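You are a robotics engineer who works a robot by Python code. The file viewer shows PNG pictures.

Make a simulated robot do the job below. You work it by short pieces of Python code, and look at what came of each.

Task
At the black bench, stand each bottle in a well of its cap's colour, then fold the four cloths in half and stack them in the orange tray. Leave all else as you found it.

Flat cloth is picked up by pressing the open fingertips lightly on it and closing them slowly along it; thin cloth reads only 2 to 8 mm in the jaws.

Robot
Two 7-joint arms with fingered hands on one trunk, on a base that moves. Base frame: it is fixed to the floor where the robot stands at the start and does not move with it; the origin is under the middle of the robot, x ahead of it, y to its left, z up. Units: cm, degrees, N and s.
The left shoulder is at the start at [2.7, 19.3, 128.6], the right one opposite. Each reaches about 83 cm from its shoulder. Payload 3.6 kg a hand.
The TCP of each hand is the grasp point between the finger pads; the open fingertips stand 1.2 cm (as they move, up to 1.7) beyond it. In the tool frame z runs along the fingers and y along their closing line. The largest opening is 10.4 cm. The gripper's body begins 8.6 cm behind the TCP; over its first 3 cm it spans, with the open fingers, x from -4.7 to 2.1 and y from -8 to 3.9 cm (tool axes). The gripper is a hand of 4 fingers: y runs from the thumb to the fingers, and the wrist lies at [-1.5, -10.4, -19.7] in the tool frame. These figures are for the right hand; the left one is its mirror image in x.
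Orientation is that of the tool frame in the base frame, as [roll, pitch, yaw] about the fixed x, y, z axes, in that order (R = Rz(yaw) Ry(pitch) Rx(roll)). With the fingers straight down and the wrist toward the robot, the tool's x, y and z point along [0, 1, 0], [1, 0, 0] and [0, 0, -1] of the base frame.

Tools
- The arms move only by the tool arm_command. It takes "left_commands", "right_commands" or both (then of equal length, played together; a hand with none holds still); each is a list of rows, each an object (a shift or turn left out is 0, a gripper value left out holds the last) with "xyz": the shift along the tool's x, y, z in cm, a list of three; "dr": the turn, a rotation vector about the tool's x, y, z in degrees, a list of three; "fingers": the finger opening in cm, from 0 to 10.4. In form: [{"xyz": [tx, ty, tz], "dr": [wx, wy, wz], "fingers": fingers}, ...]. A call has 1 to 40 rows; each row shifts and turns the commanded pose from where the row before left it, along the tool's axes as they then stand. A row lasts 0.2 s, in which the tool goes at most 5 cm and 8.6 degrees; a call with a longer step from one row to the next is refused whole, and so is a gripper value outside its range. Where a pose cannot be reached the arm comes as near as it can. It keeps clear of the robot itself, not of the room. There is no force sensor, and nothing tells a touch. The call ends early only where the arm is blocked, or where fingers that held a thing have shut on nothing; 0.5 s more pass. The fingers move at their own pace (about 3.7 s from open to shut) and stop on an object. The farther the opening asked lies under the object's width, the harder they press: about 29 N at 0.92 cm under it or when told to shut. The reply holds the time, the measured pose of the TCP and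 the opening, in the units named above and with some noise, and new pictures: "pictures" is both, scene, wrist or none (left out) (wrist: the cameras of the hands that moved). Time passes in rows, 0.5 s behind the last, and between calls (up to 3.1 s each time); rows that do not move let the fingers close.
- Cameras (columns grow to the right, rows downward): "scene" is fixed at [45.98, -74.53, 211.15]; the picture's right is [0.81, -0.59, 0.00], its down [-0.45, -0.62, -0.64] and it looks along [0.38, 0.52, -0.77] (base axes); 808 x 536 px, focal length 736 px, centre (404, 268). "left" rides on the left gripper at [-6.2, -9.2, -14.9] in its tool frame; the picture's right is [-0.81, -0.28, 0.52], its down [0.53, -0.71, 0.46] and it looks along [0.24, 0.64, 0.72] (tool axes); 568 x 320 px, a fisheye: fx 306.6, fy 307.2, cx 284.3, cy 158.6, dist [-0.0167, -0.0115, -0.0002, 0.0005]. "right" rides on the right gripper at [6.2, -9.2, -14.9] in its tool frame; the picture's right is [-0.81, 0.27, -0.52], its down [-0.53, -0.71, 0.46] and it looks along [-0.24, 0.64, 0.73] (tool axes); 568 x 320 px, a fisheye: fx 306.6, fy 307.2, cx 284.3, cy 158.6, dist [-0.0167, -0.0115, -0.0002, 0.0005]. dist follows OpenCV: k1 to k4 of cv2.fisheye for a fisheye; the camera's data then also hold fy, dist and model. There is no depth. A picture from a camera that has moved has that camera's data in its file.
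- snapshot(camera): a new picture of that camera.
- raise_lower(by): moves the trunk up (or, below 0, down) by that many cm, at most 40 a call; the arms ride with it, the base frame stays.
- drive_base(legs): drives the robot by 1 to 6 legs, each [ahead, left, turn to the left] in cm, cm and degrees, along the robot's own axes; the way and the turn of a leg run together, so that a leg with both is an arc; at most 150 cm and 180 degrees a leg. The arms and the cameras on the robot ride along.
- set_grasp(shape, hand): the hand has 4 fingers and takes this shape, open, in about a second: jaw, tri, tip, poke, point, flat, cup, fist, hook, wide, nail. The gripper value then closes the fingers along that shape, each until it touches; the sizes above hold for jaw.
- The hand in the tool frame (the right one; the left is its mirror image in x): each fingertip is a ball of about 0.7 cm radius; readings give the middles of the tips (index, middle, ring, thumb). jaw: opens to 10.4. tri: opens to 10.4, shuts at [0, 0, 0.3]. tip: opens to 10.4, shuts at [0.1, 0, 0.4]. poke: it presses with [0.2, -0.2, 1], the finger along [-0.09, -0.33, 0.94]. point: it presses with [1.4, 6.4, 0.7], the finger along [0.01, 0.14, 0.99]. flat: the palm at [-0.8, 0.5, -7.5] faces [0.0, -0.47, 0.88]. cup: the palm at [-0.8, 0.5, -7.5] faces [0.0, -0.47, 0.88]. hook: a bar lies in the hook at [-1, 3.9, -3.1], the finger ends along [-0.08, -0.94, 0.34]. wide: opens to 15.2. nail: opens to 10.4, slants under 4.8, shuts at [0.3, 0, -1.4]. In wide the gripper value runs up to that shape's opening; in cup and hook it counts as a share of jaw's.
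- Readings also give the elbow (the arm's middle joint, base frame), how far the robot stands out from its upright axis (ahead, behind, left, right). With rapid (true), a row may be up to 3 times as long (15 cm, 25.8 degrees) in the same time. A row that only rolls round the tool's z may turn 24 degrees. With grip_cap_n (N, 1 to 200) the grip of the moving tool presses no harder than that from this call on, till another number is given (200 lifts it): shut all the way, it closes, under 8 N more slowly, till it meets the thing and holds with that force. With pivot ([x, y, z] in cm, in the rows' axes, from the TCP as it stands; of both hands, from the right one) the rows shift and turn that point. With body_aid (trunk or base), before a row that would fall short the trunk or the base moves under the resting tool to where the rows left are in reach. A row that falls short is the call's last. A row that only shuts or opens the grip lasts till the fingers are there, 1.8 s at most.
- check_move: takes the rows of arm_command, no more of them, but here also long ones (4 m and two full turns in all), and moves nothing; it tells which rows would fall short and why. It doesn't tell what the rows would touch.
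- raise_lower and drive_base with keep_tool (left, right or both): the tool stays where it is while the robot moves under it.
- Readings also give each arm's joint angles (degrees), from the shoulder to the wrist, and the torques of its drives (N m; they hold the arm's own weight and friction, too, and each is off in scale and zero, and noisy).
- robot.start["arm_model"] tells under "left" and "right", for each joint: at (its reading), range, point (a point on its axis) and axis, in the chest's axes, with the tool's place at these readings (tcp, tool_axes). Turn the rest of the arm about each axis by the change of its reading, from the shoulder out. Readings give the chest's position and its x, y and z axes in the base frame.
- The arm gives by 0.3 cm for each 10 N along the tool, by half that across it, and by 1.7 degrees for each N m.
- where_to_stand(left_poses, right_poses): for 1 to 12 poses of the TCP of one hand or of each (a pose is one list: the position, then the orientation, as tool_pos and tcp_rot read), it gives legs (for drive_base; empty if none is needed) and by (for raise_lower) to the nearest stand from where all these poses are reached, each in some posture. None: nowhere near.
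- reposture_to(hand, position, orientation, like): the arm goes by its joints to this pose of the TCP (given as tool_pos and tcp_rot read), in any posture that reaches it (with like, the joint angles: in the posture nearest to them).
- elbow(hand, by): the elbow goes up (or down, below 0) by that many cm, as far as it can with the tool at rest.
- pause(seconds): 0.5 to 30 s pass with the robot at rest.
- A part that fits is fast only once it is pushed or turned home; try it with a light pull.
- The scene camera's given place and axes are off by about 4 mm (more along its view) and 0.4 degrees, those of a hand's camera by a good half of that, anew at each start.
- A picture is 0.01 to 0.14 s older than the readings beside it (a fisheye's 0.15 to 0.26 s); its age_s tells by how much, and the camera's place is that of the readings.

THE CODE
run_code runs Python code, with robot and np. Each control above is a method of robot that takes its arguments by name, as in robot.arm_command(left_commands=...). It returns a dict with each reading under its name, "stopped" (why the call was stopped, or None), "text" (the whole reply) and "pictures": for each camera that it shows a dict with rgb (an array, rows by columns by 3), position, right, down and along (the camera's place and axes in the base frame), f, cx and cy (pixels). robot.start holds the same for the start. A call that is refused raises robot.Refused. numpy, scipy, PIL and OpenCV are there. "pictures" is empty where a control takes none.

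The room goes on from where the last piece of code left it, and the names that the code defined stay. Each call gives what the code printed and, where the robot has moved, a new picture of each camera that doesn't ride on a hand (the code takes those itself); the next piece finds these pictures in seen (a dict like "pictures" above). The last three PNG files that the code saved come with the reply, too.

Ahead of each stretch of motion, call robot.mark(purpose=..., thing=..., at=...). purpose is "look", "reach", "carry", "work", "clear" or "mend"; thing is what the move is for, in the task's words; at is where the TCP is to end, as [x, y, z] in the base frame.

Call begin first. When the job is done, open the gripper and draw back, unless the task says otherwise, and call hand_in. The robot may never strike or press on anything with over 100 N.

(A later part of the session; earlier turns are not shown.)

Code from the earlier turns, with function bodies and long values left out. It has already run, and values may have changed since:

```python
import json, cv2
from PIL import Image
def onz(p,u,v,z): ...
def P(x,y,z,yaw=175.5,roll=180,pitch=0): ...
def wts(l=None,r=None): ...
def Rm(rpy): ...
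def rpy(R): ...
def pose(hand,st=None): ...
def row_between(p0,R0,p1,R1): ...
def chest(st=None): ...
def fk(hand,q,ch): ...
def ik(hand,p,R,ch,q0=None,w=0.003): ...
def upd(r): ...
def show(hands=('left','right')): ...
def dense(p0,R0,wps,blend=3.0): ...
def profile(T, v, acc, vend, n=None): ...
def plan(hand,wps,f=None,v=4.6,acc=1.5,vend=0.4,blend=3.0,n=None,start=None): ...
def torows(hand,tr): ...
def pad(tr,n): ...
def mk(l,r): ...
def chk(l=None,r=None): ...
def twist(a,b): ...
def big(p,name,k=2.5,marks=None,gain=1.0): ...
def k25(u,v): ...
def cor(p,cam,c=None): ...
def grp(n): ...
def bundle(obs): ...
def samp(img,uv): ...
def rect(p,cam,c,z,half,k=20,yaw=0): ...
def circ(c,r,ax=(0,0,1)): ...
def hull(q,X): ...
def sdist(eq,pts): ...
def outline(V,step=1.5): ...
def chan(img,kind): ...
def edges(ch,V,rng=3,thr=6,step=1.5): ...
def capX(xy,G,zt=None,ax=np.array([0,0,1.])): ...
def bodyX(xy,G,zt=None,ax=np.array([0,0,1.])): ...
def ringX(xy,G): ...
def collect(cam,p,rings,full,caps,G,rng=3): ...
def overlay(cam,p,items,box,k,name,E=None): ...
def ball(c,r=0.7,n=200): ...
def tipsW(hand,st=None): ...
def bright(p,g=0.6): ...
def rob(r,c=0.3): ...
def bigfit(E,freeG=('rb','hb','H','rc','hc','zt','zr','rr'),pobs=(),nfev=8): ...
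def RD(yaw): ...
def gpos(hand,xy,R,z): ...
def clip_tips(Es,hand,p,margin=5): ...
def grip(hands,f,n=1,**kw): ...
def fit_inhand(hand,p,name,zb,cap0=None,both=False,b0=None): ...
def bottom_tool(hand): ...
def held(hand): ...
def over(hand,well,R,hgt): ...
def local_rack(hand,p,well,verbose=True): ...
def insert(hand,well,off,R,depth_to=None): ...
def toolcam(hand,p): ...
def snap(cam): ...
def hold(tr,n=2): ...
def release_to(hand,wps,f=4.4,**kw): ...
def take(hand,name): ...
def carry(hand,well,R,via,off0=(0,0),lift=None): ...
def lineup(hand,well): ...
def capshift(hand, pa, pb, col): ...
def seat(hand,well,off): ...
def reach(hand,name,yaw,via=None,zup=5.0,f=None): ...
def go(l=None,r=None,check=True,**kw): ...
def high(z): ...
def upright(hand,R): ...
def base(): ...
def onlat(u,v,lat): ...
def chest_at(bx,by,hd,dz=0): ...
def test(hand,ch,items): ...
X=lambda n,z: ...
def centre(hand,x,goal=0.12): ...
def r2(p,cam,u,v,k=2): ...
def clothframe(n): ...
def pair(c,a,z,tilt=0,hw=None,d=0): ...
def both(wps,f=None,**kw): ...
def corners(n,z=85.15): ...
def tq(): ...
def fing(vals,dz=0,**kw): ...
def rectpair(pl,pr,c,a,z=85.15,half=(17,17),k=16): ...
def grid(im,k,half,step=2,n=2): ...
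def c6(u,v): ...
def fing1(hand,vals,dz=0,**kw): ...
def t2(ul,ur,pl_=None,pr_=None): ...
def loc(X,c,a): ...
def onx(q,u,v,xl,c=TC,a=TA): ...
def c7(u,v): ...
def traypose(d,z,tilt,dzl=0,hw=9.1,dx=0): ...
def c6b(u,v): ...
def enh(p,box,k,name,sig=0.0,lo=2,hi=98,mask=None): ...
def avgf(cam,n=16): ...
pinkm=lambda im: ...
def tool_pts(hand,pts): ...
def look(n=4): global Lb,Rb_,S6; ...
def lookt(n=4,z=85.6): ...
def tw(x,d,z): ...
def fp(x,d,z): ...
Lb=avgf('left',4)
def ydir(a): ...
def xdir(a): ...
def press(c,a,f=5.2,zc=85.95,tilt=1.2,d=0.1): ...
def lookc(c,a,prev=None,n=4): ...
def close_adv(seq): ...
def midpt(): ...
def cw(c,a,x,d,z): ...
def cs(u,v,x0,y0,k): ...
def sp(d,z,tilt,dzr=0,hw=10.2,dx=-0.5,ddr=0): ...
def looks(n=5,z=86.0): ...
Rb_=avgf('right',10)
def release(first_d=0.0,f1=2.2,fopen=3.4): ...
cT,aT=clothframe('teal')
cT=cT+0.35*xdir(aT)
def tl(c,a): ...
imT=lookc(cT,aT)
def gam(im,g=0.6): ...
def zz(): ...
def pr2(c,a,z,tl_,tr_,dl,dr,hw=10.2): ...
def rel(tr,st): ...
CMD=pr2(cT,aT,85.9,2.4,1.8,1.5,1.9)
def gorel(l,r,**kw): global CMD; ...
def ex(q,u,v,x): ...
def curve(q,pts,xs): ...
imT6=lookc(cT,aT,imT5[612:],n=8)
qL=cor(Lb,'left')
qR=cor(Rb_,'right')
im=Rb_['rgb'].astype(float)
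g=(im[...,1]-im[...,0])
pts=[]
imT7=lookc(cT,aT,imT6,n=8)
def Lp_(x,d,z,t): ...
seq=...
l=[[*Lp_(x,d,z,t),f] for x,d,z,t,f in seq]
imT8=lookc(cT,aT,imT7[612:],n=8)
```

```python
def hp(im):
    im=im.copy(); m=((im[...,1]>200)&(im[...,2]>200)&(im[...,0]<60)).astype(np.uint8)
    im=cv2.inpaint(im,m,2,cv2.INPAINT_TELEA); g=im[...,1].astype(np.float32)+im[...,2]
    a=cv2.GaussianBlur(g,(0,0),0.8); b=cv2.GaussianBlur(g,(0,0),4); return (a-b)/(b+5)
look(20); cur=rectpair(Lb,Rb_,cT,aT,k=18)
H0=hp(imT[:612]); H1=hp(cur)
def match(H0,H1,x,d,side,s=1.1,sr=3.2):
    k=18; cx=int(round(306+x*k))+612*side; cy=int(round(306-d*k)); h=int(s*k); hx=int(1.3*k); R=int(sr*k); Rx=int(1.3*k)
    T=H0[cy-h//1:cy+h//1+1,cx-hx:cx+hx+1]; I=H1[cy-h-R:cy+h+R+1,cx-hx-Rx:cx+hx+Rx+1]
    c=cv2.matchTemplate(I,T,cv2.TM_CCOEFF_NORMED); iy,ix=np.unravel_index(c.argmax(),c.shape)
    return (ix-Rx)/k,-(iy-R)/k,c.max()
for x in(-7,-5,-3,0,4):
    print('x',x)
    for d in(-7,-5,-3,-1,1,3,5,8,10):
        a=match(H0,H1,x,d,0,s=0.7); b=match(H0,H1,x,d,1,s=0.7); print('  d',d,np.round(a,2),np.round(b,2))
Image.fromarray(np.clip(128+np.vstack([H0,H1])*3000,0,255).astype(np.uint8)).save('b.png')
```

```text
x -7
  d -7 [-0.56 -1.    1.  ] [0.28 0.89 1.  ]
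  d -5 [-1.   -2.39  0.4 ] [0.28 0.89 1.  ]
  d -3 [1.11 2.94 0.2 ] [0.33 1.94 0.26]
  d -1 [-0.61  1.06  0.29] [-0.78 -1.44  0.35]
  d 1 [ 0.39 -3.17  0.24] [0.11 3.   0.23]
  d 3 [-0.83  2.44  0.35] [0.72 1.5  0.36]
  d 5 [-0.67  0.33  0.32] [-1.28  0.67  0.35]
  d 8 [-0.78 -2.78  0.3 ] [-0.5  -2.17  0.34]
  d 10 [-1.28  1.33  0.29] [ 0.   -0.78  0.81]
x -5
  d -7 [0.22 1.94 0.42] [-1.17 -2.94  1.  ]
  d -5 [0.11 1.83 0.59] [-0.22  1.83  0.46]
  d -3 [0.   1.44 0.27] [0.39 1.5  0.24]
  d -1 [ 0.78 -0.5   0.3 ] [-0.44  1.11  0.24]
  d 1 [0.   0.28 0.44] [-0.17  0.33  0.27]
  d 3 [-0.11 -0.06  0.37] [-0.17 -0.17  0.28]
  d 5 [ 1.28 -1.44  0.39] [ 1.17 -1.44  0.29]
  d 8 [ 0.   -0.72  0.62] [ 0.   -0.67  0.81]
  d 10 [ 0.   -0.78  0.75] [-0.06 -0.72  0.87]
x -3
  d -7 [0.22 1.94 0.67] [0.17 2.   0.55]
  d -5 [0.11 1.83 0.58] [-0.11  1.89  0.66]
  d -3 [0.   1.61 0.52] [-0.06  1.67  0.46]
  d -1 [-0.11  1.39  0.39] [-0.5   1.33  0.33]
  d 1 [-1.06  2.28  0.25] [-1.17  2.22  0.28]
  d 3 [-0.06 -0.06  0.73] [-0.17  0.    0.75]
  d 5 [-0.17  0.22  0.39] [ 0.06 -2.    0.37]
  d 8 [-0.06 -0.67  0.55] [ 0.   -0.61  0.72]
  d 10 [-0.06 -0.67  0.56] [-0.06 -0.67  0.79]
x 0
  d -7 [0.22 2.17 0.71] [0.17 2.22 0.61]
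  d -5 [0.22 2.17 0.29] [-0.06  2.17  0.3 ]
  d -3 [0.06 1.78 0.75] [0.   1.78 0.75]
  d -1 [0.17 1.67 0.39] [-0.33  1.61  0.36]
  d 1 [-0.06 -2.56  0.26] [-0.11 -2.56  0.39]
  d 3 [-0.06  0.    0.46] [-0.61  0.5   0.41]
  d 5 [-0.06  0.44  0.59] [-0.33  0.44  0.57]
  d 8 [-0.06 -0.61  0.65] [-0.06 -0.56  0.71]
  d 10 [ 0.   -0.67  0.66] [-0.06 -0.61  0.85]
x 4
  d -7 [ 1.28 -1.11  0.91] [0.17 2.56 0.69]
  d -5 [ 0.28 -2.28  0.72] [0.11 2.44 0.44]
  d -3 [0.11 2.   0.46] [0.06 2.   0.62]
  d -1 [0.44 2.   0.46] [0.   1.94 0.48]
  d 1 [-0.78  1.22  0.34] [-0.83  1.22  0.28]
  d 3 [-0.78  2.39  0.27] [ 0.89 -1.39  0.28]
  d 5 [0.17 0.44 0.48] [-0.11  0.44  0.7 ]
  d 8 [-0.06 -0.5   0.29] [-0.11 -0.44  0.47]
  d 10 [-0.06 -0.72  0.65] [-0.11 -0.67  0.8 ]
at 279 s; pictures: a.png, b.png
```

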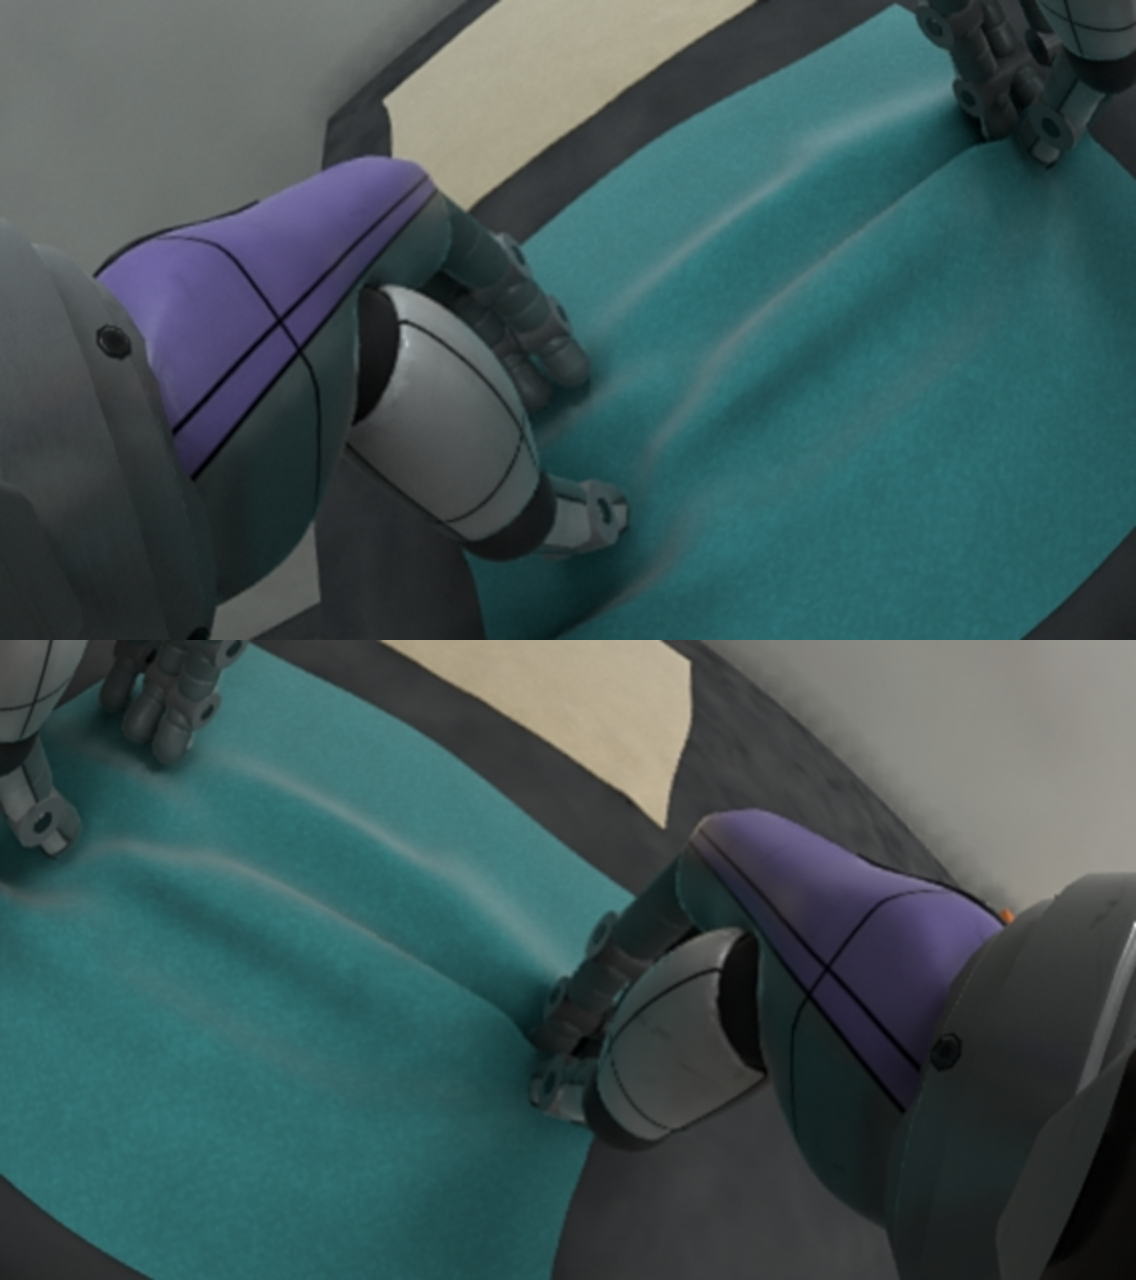

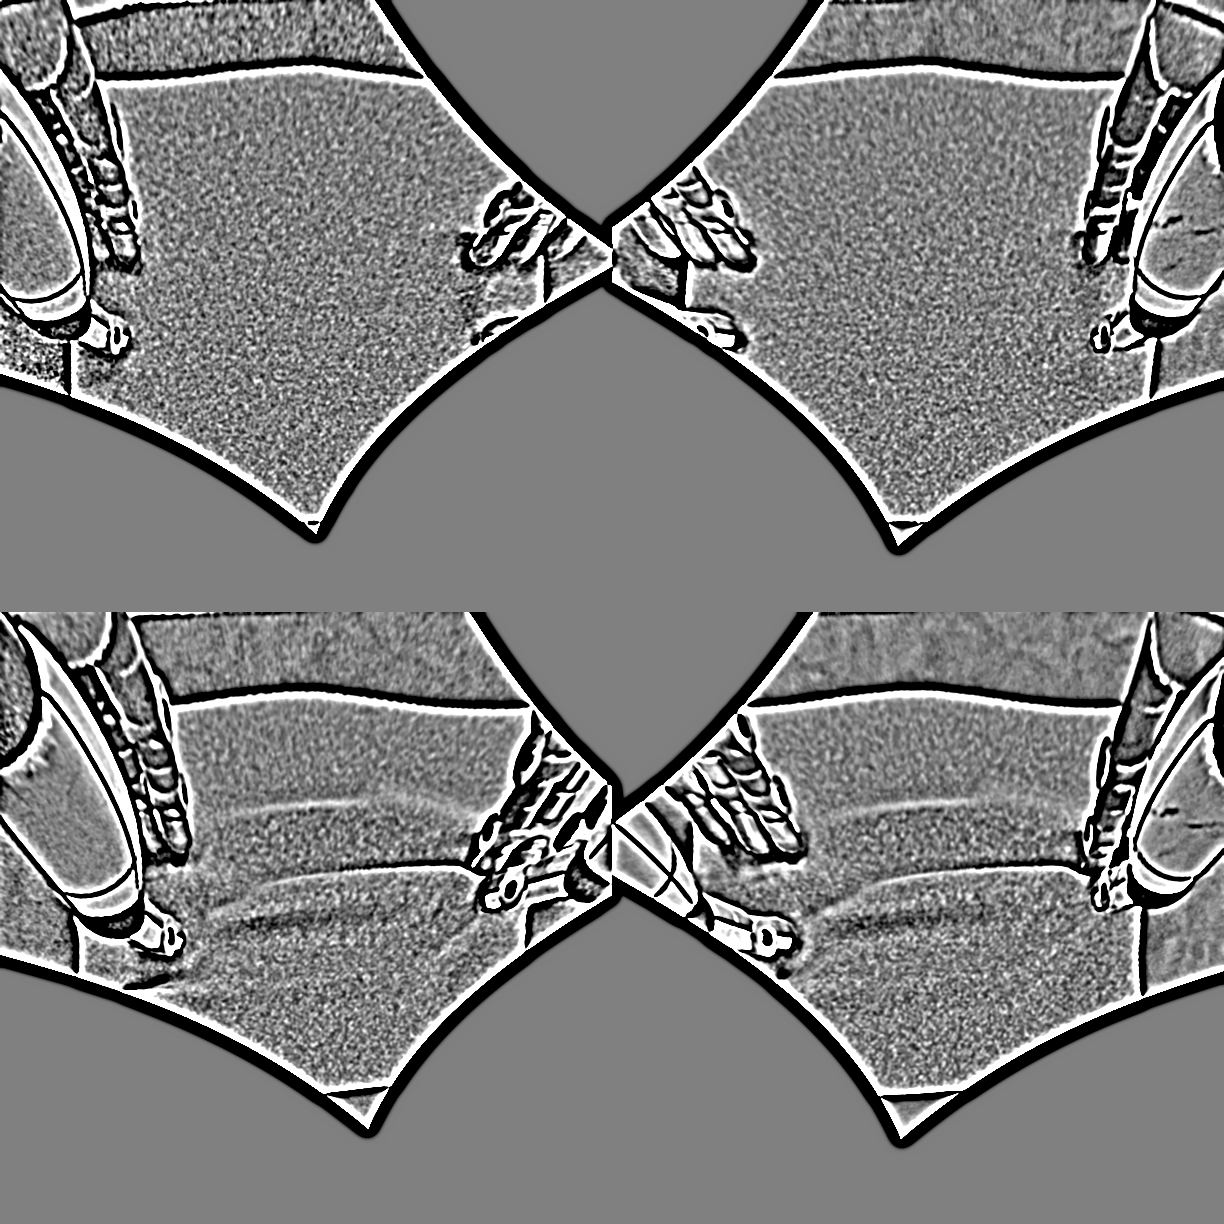

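```python
robot.mark(purpose='work',thing='teal cloth',at=[float(x) for x in cw(cT,aT,-8,3.1,86.2)])
seq=[(-7.3,1.35,86.18),(-7.35,1.6,86.16),(-7.45,1.9,86.16),(-7.55,2.2,86.16),(-7.65,2.5,86.16),(-7.75,2.8,86.16),(-7.85,3.1,86.16),(-7.85,3.1,86.16),(-7.85,3.1,86.16)]
l=[[*Lp_(x,d,z,4.5),None] for x,d,z in seq]
gorel(l,None); tq(); tl(cT,aT)
imT9=lookc(cT,aT,imT8[612:],n=10); zz()
```

```text
stopped None w 3.24 0.23 t 281.2
left err [ 0.09 -0.05  0.15]
right err [ 0.03 -0.01  0.01]
  left z 86.31 tq [11.13, 2.85, 4.93, 3.11, -0.54, 0.22, 0.11] tips [[-0.68, 2.37, 0.44], [1.07, 2.32, 0.38], [2.73, 2.47, 0.01], [-0.01, -2.05, 0.19]]
  right z 86.21 tq [11.92, 1.78, 5.94, 3.43, -0.66, 0.16, 0.21] tips [[0.64, 0.69, 0.44], [-1.17, 0.56, 0.26], [-2.76, 0.12, -0.01], [0.16, -0.5, 0.1]]
left [[-7.07, 5.46, 86.06], [-8.82, 5.4, 86.11], [-10.48, 5.52, 86.49], [-7.74, 1.03, 85.96]]
right [[9.59, 2.19, 85.79], [11.4, 2.06, 85.96], [12.99, 1.62, 86.22], [10.07, 0.99, 86.1]]
at 281 s; pictures: scene, a.png, c.png, b.png
```

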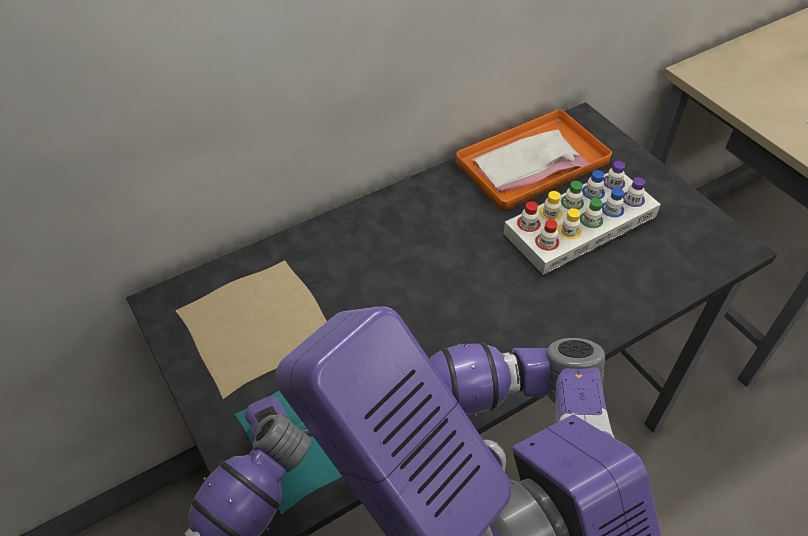

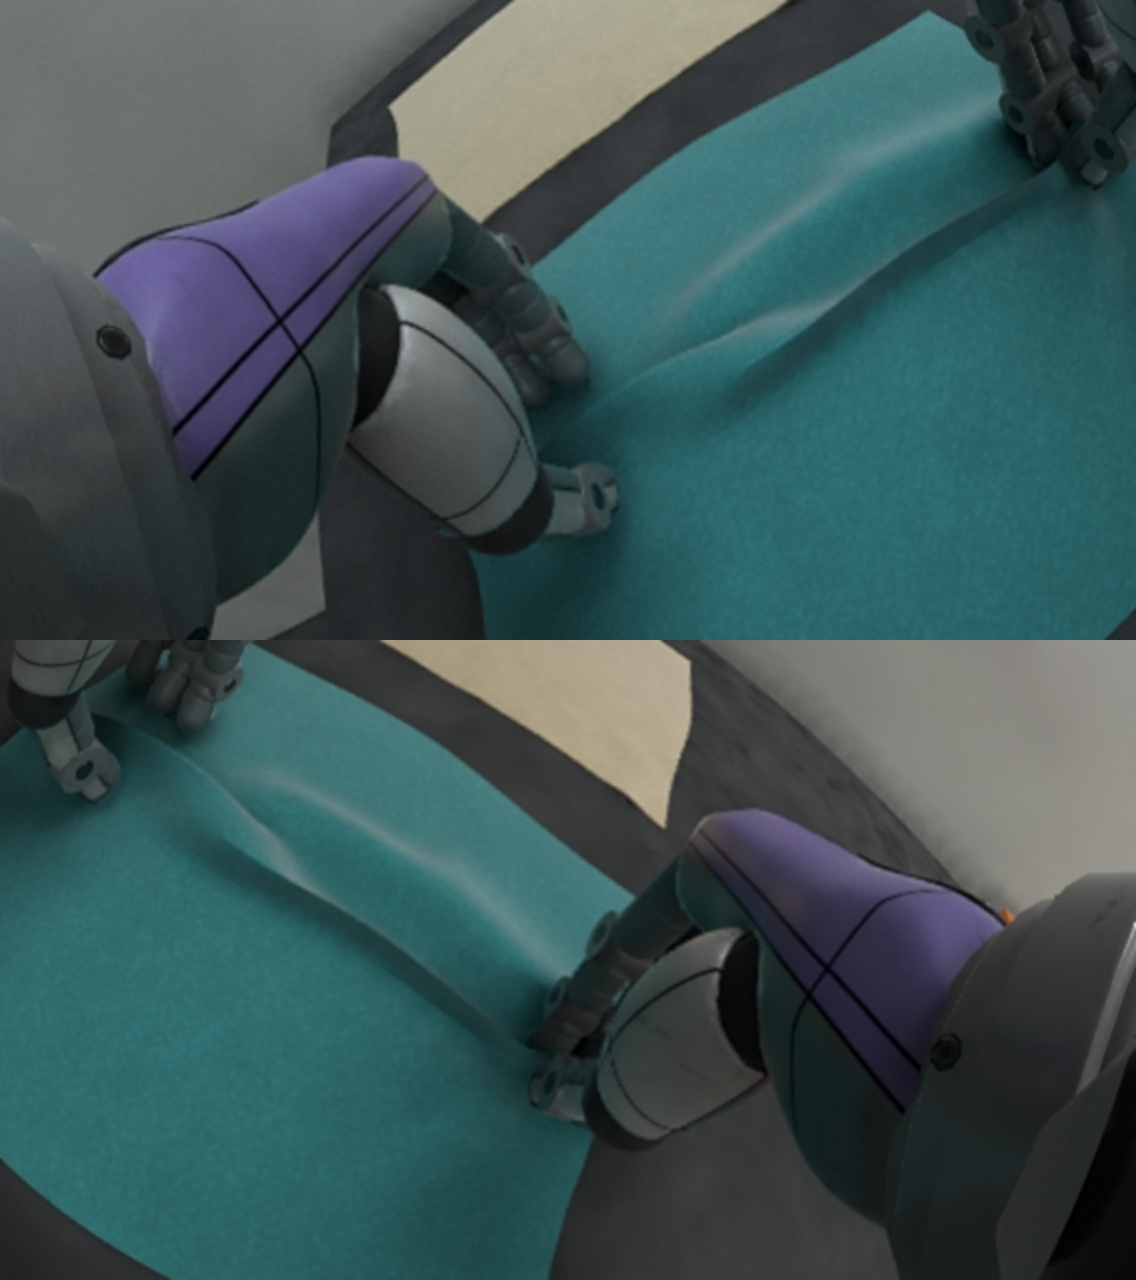

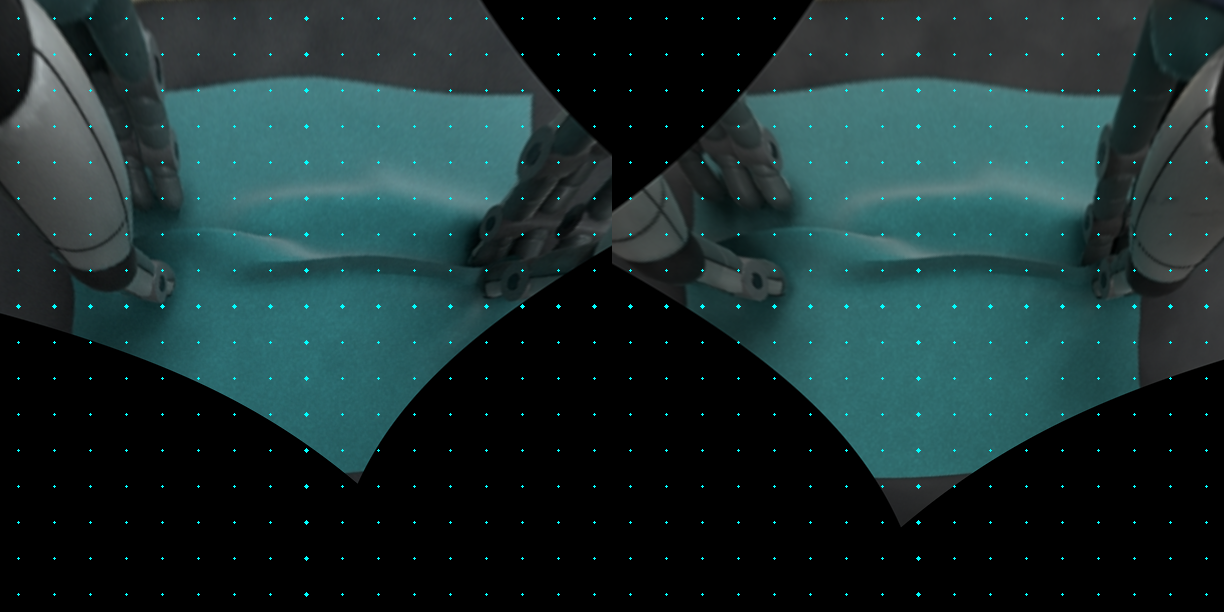

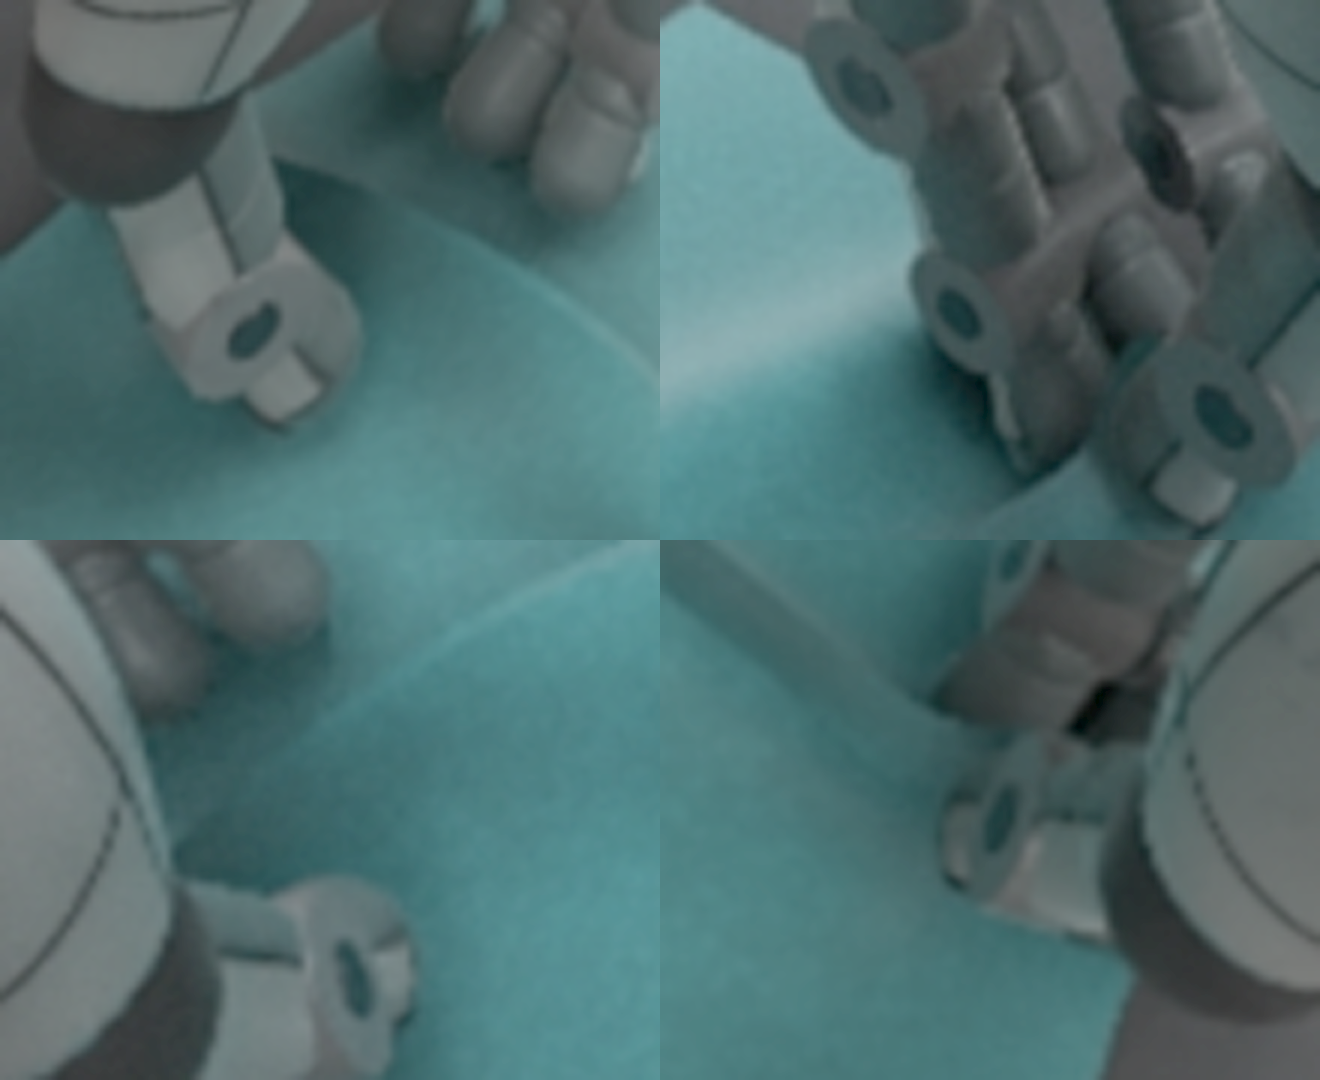

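```python
look(24); cur=rectpair(Lb,Rb_,cT,aT,k=18); H1=hp(cur)
def match2(H0,H1,x,d,side,s=0.5,hxw=1.0,lo=-1.5,hi=3.5):
    k=18; cx=int(round(306+x*k))+612*side; cy=int(round(306-d*k)); h=int(s*k); hx=int(hxw*k); Rx=int(1.3*k); U=int(hi*k); D=int(-lo*k)
    T=H0[cy-h:cy+h+1,cx-hx:cx+hx+1]; I=np.clip(H1[cy-h-U:cy+h+D+1,cx-hx-Rx:cx+hx+Rx+1],-.04,.04)
    c=cv2.matchTemplate(I,T,cv2.TM_CCOEFF_NORMED); iy,ix=np.unravel_index(c.argmax(),c.shape)
    return (ix-Rx)/k,-(iy-U)/k,c.max()
for x in(-7.5,-6,-4.5,-2,2,6):
    print('x',x)
    for d in(-4,-3,-2,-1,0,1,2,3,4,5,7):
        a=match2(H0,H1,x,d,0); b=match2(H0,H1,x,d,1)
        if max(a[2],b[2])>0.45: print('  d',d,np.round(a,2),np.round(b,2))
Image.fromarray(gam(cv2.resize(np.hstack([cur[150:380,30:400],cur[150:380,642:1012]]),None,fx=2,fy=2,interpolation=cv2.INTER_CUBIC))).save('b.png')
```

```text
x -7.5
  d -4 [-0.06  2.28  0.74] [0.11 1.   0.66]
  d -3 [-0.06  2.28  0.53] [-0.11  2.22  0.44]
  d 3 [-0.94  3.17  0.44] [-0.28  2.    0.45]
x -6
  d -4 [-0.06  2.28  0.82] [-0.06  2.22  0.89]
  d -3 [-0.06  2.28  0.76] [-0.11  2.22  0.84]
  d -2 [-0.17  2.28  0.72] [-0.17  2.22  0.65]
  d -1 [-0.17  2.22  0.71] [-0.83  3.22  0.44]
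  d 0 [-0.17  2.22  0.54] [-0.5  -1.28  0.38]
  d 1 [-0.22  2.5   0.49] [-0.61  3.06  0.34]
  d 7 [0.56 2.94 0.39] [ 0.06 -0.67  0.5 ]
x -4.5
  d -4 [-0.06  2.33  0.8 ] [-0.06  2.28  0.88]
  d -3 [-0.06  2.28  0.83] [-0.11  2.22  0.9 ]
  d -2 [-0.11  2.28  0.75] [-0.17  2.22  0.85]
  d -1 [-0.17  2.28  0.47] [-0.28  2.22  0.57]
  d 0 [-0.22  2.17  0.75] [-0.5   2.11  0.58]
  d 1 [-0.22  2.5   0.5 ] [-0.78  2.44  0.41]
  d 7 [ 0.   -0.44  0.62] [ 0.   -0.61  0.63]
x -2
  d -4 [0.   2.33 0.89] [-0.06  2.28  0.95]
  d -3 [-0.06  2.33  0.85] [-0.11  2.28  0.9 ]
  d -2 [-0.11  2.39  0.8 ] [-0.17  2.33  0.8 ]
  d 5 [-0.06  0.39  0.64] [-0.39  0.28  0.6 ]
x 2
  d -4 [0.   2.44 0.77] [-0.06  2.39  0.86]
  d -3 [0.   2.44 0.78] [-0.11  2.33  0.86]
  d -2 [-0.06  2.5   0.68] [-0.17  2.44  0.74]
  d -1 [0.   2.56 0.47] [-0.22  2.5   0.55]
  d 4 [0.   0.28 0.61] [-0.17  0.22  0.73]
  d 5 [0.17 0.56 0.52] [-0.22  0.44  0.74]
x 6
  d -4 [-0.44 -0.06  0.59] [-0.06  2.78  0.64]
  d -3 [0.17 2.83 0.54] [-0.06  2.72  0.67]
  d -2 [0.06 2.83 0.47] [-0.11  2.78  0.69]
  d 4 [0.11 0.22 0.5 ] [-0.06  0.22  0.71]
  d 5 [0.39 0.39 0.54] [0.   0.39 0.72]
  d 7 [ 0.06 -0.06  0.44] [-0.11 -0.28  0.49]
at 281 s; pictures: a.png, b.png
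```

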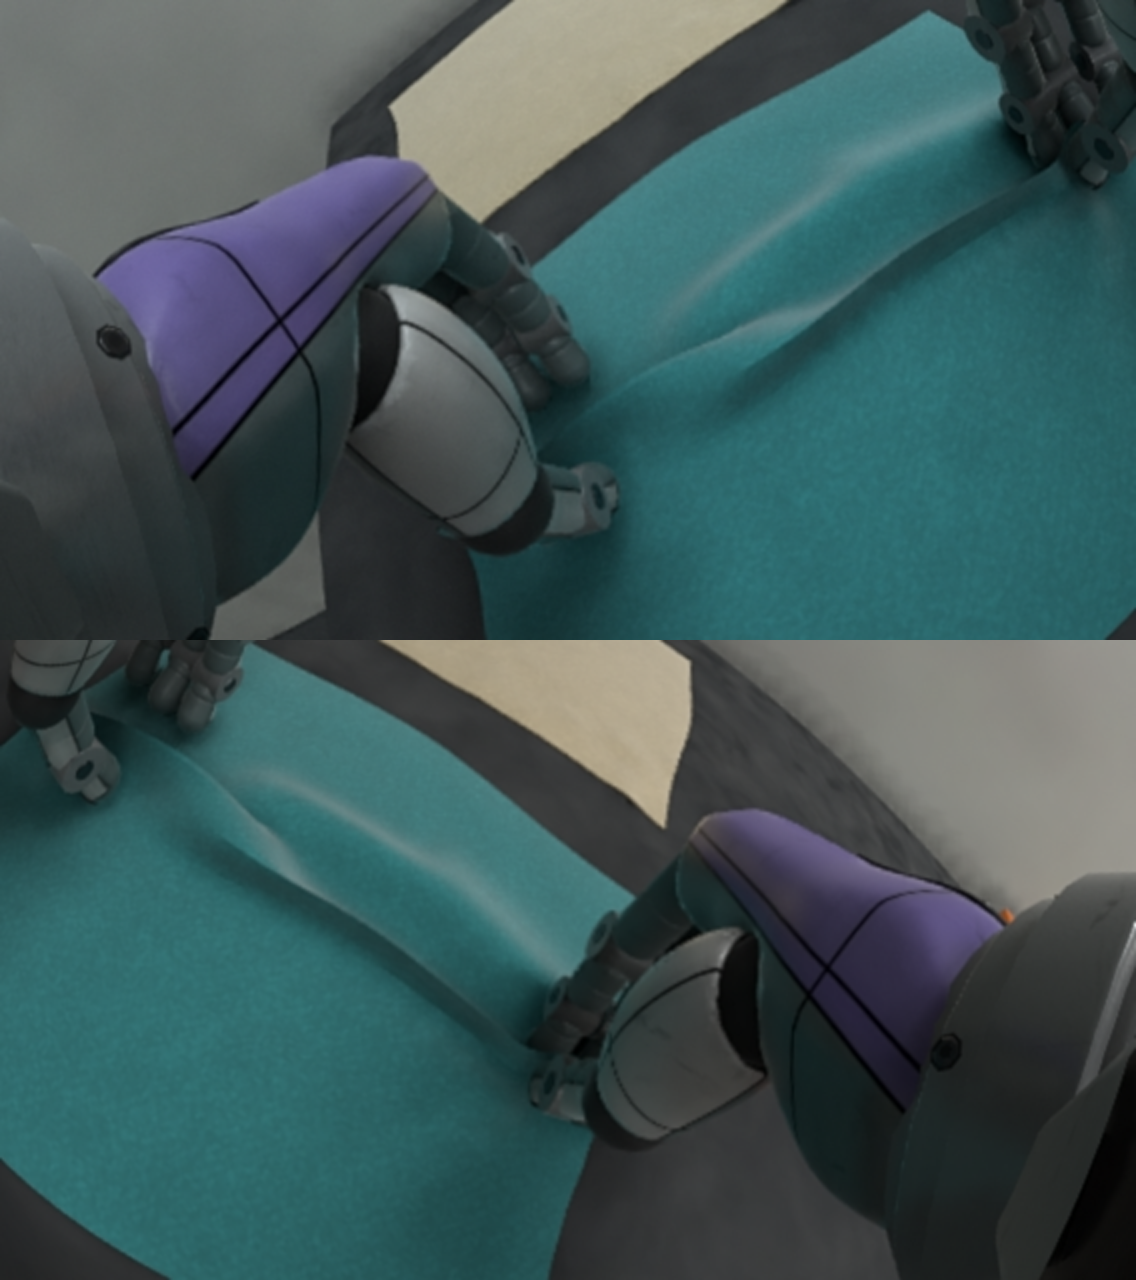

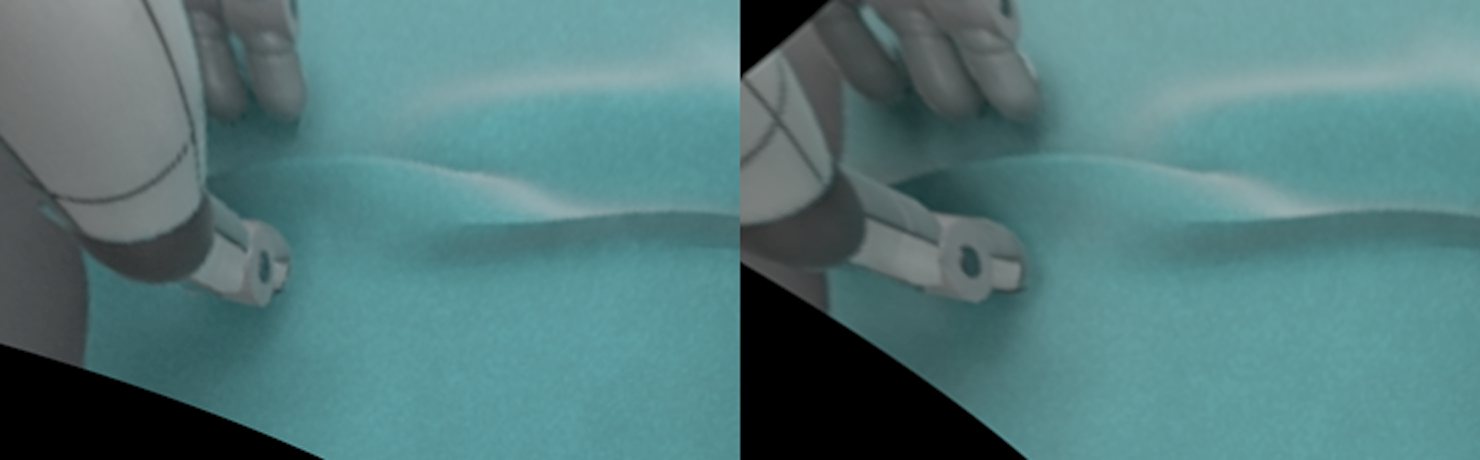

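```python
robot.mark(purpose='reach',thing='teal cloth',at=[float(x) for x in cw(cT,aT,-10.2,0.95,86.35)])
seq=[(-7.9,3.0,86.9,4,None),(-8.4,2.5,87.9,3,2.4),(-9.3,1.7,88.4,2,None),(-10.1,1.1,88.3,1.5,None),(-10.2,1.0,87.7,1.5,None),(-10.2,0.95,87.0,1.5,None),(-10.2,0.9,86.5,1.5,None),(-10.2,0.9,86.36,1.5,None),(-10.2,0.9,86.36,1.5,None)]
l=[[*Lp_(x,d,z,t),f] for x,d,z,t,f in seq]
gorel(l,None); tq(); tl(cT,aT)
imT10=lookc(cT,aT,imT9[612:],n=12); zz()
```

```text
stopped None w 2.5 0.23 t 283.1
left err [ 0.05 -0.01 -0.02]
right err [0.03 0.01 0.01]
  left z 86.34 tq [11.61, 2.37, 5.67, 3.99, -0.56, 0.38, 0.14] tips [[-0.57, 1.9, 0.4], [1.07, 1.92, 0.45], [2.73, 2.03, -0.03], [-0.11, -2.0, 0.33]]
  right z 86.21 tq [11.84, 1.85, 6.02, 3.3, -0.7, 0.2, 0.17] tips [[0.64, 0.69, 0.44], [-1.17, 0.56, 0.26], [-2.76, 0.12, -0.01], [0.16, -0.5, 0.1]]
left [[-9.58, 2.81, 86.0], [-11.22, 2.83, 85.94], [-12.88, 2.92, 86.42], [-10.03, -1.09, 85.95]]
right [[9.59, 2.21, 85.79], [11.4, 2.08, 85.96], [12.99, 1.64, 86.22], [10.07, 1.01, 86.1]]
at 283 s; pictures: scene, a.png, c.png, b.png
```

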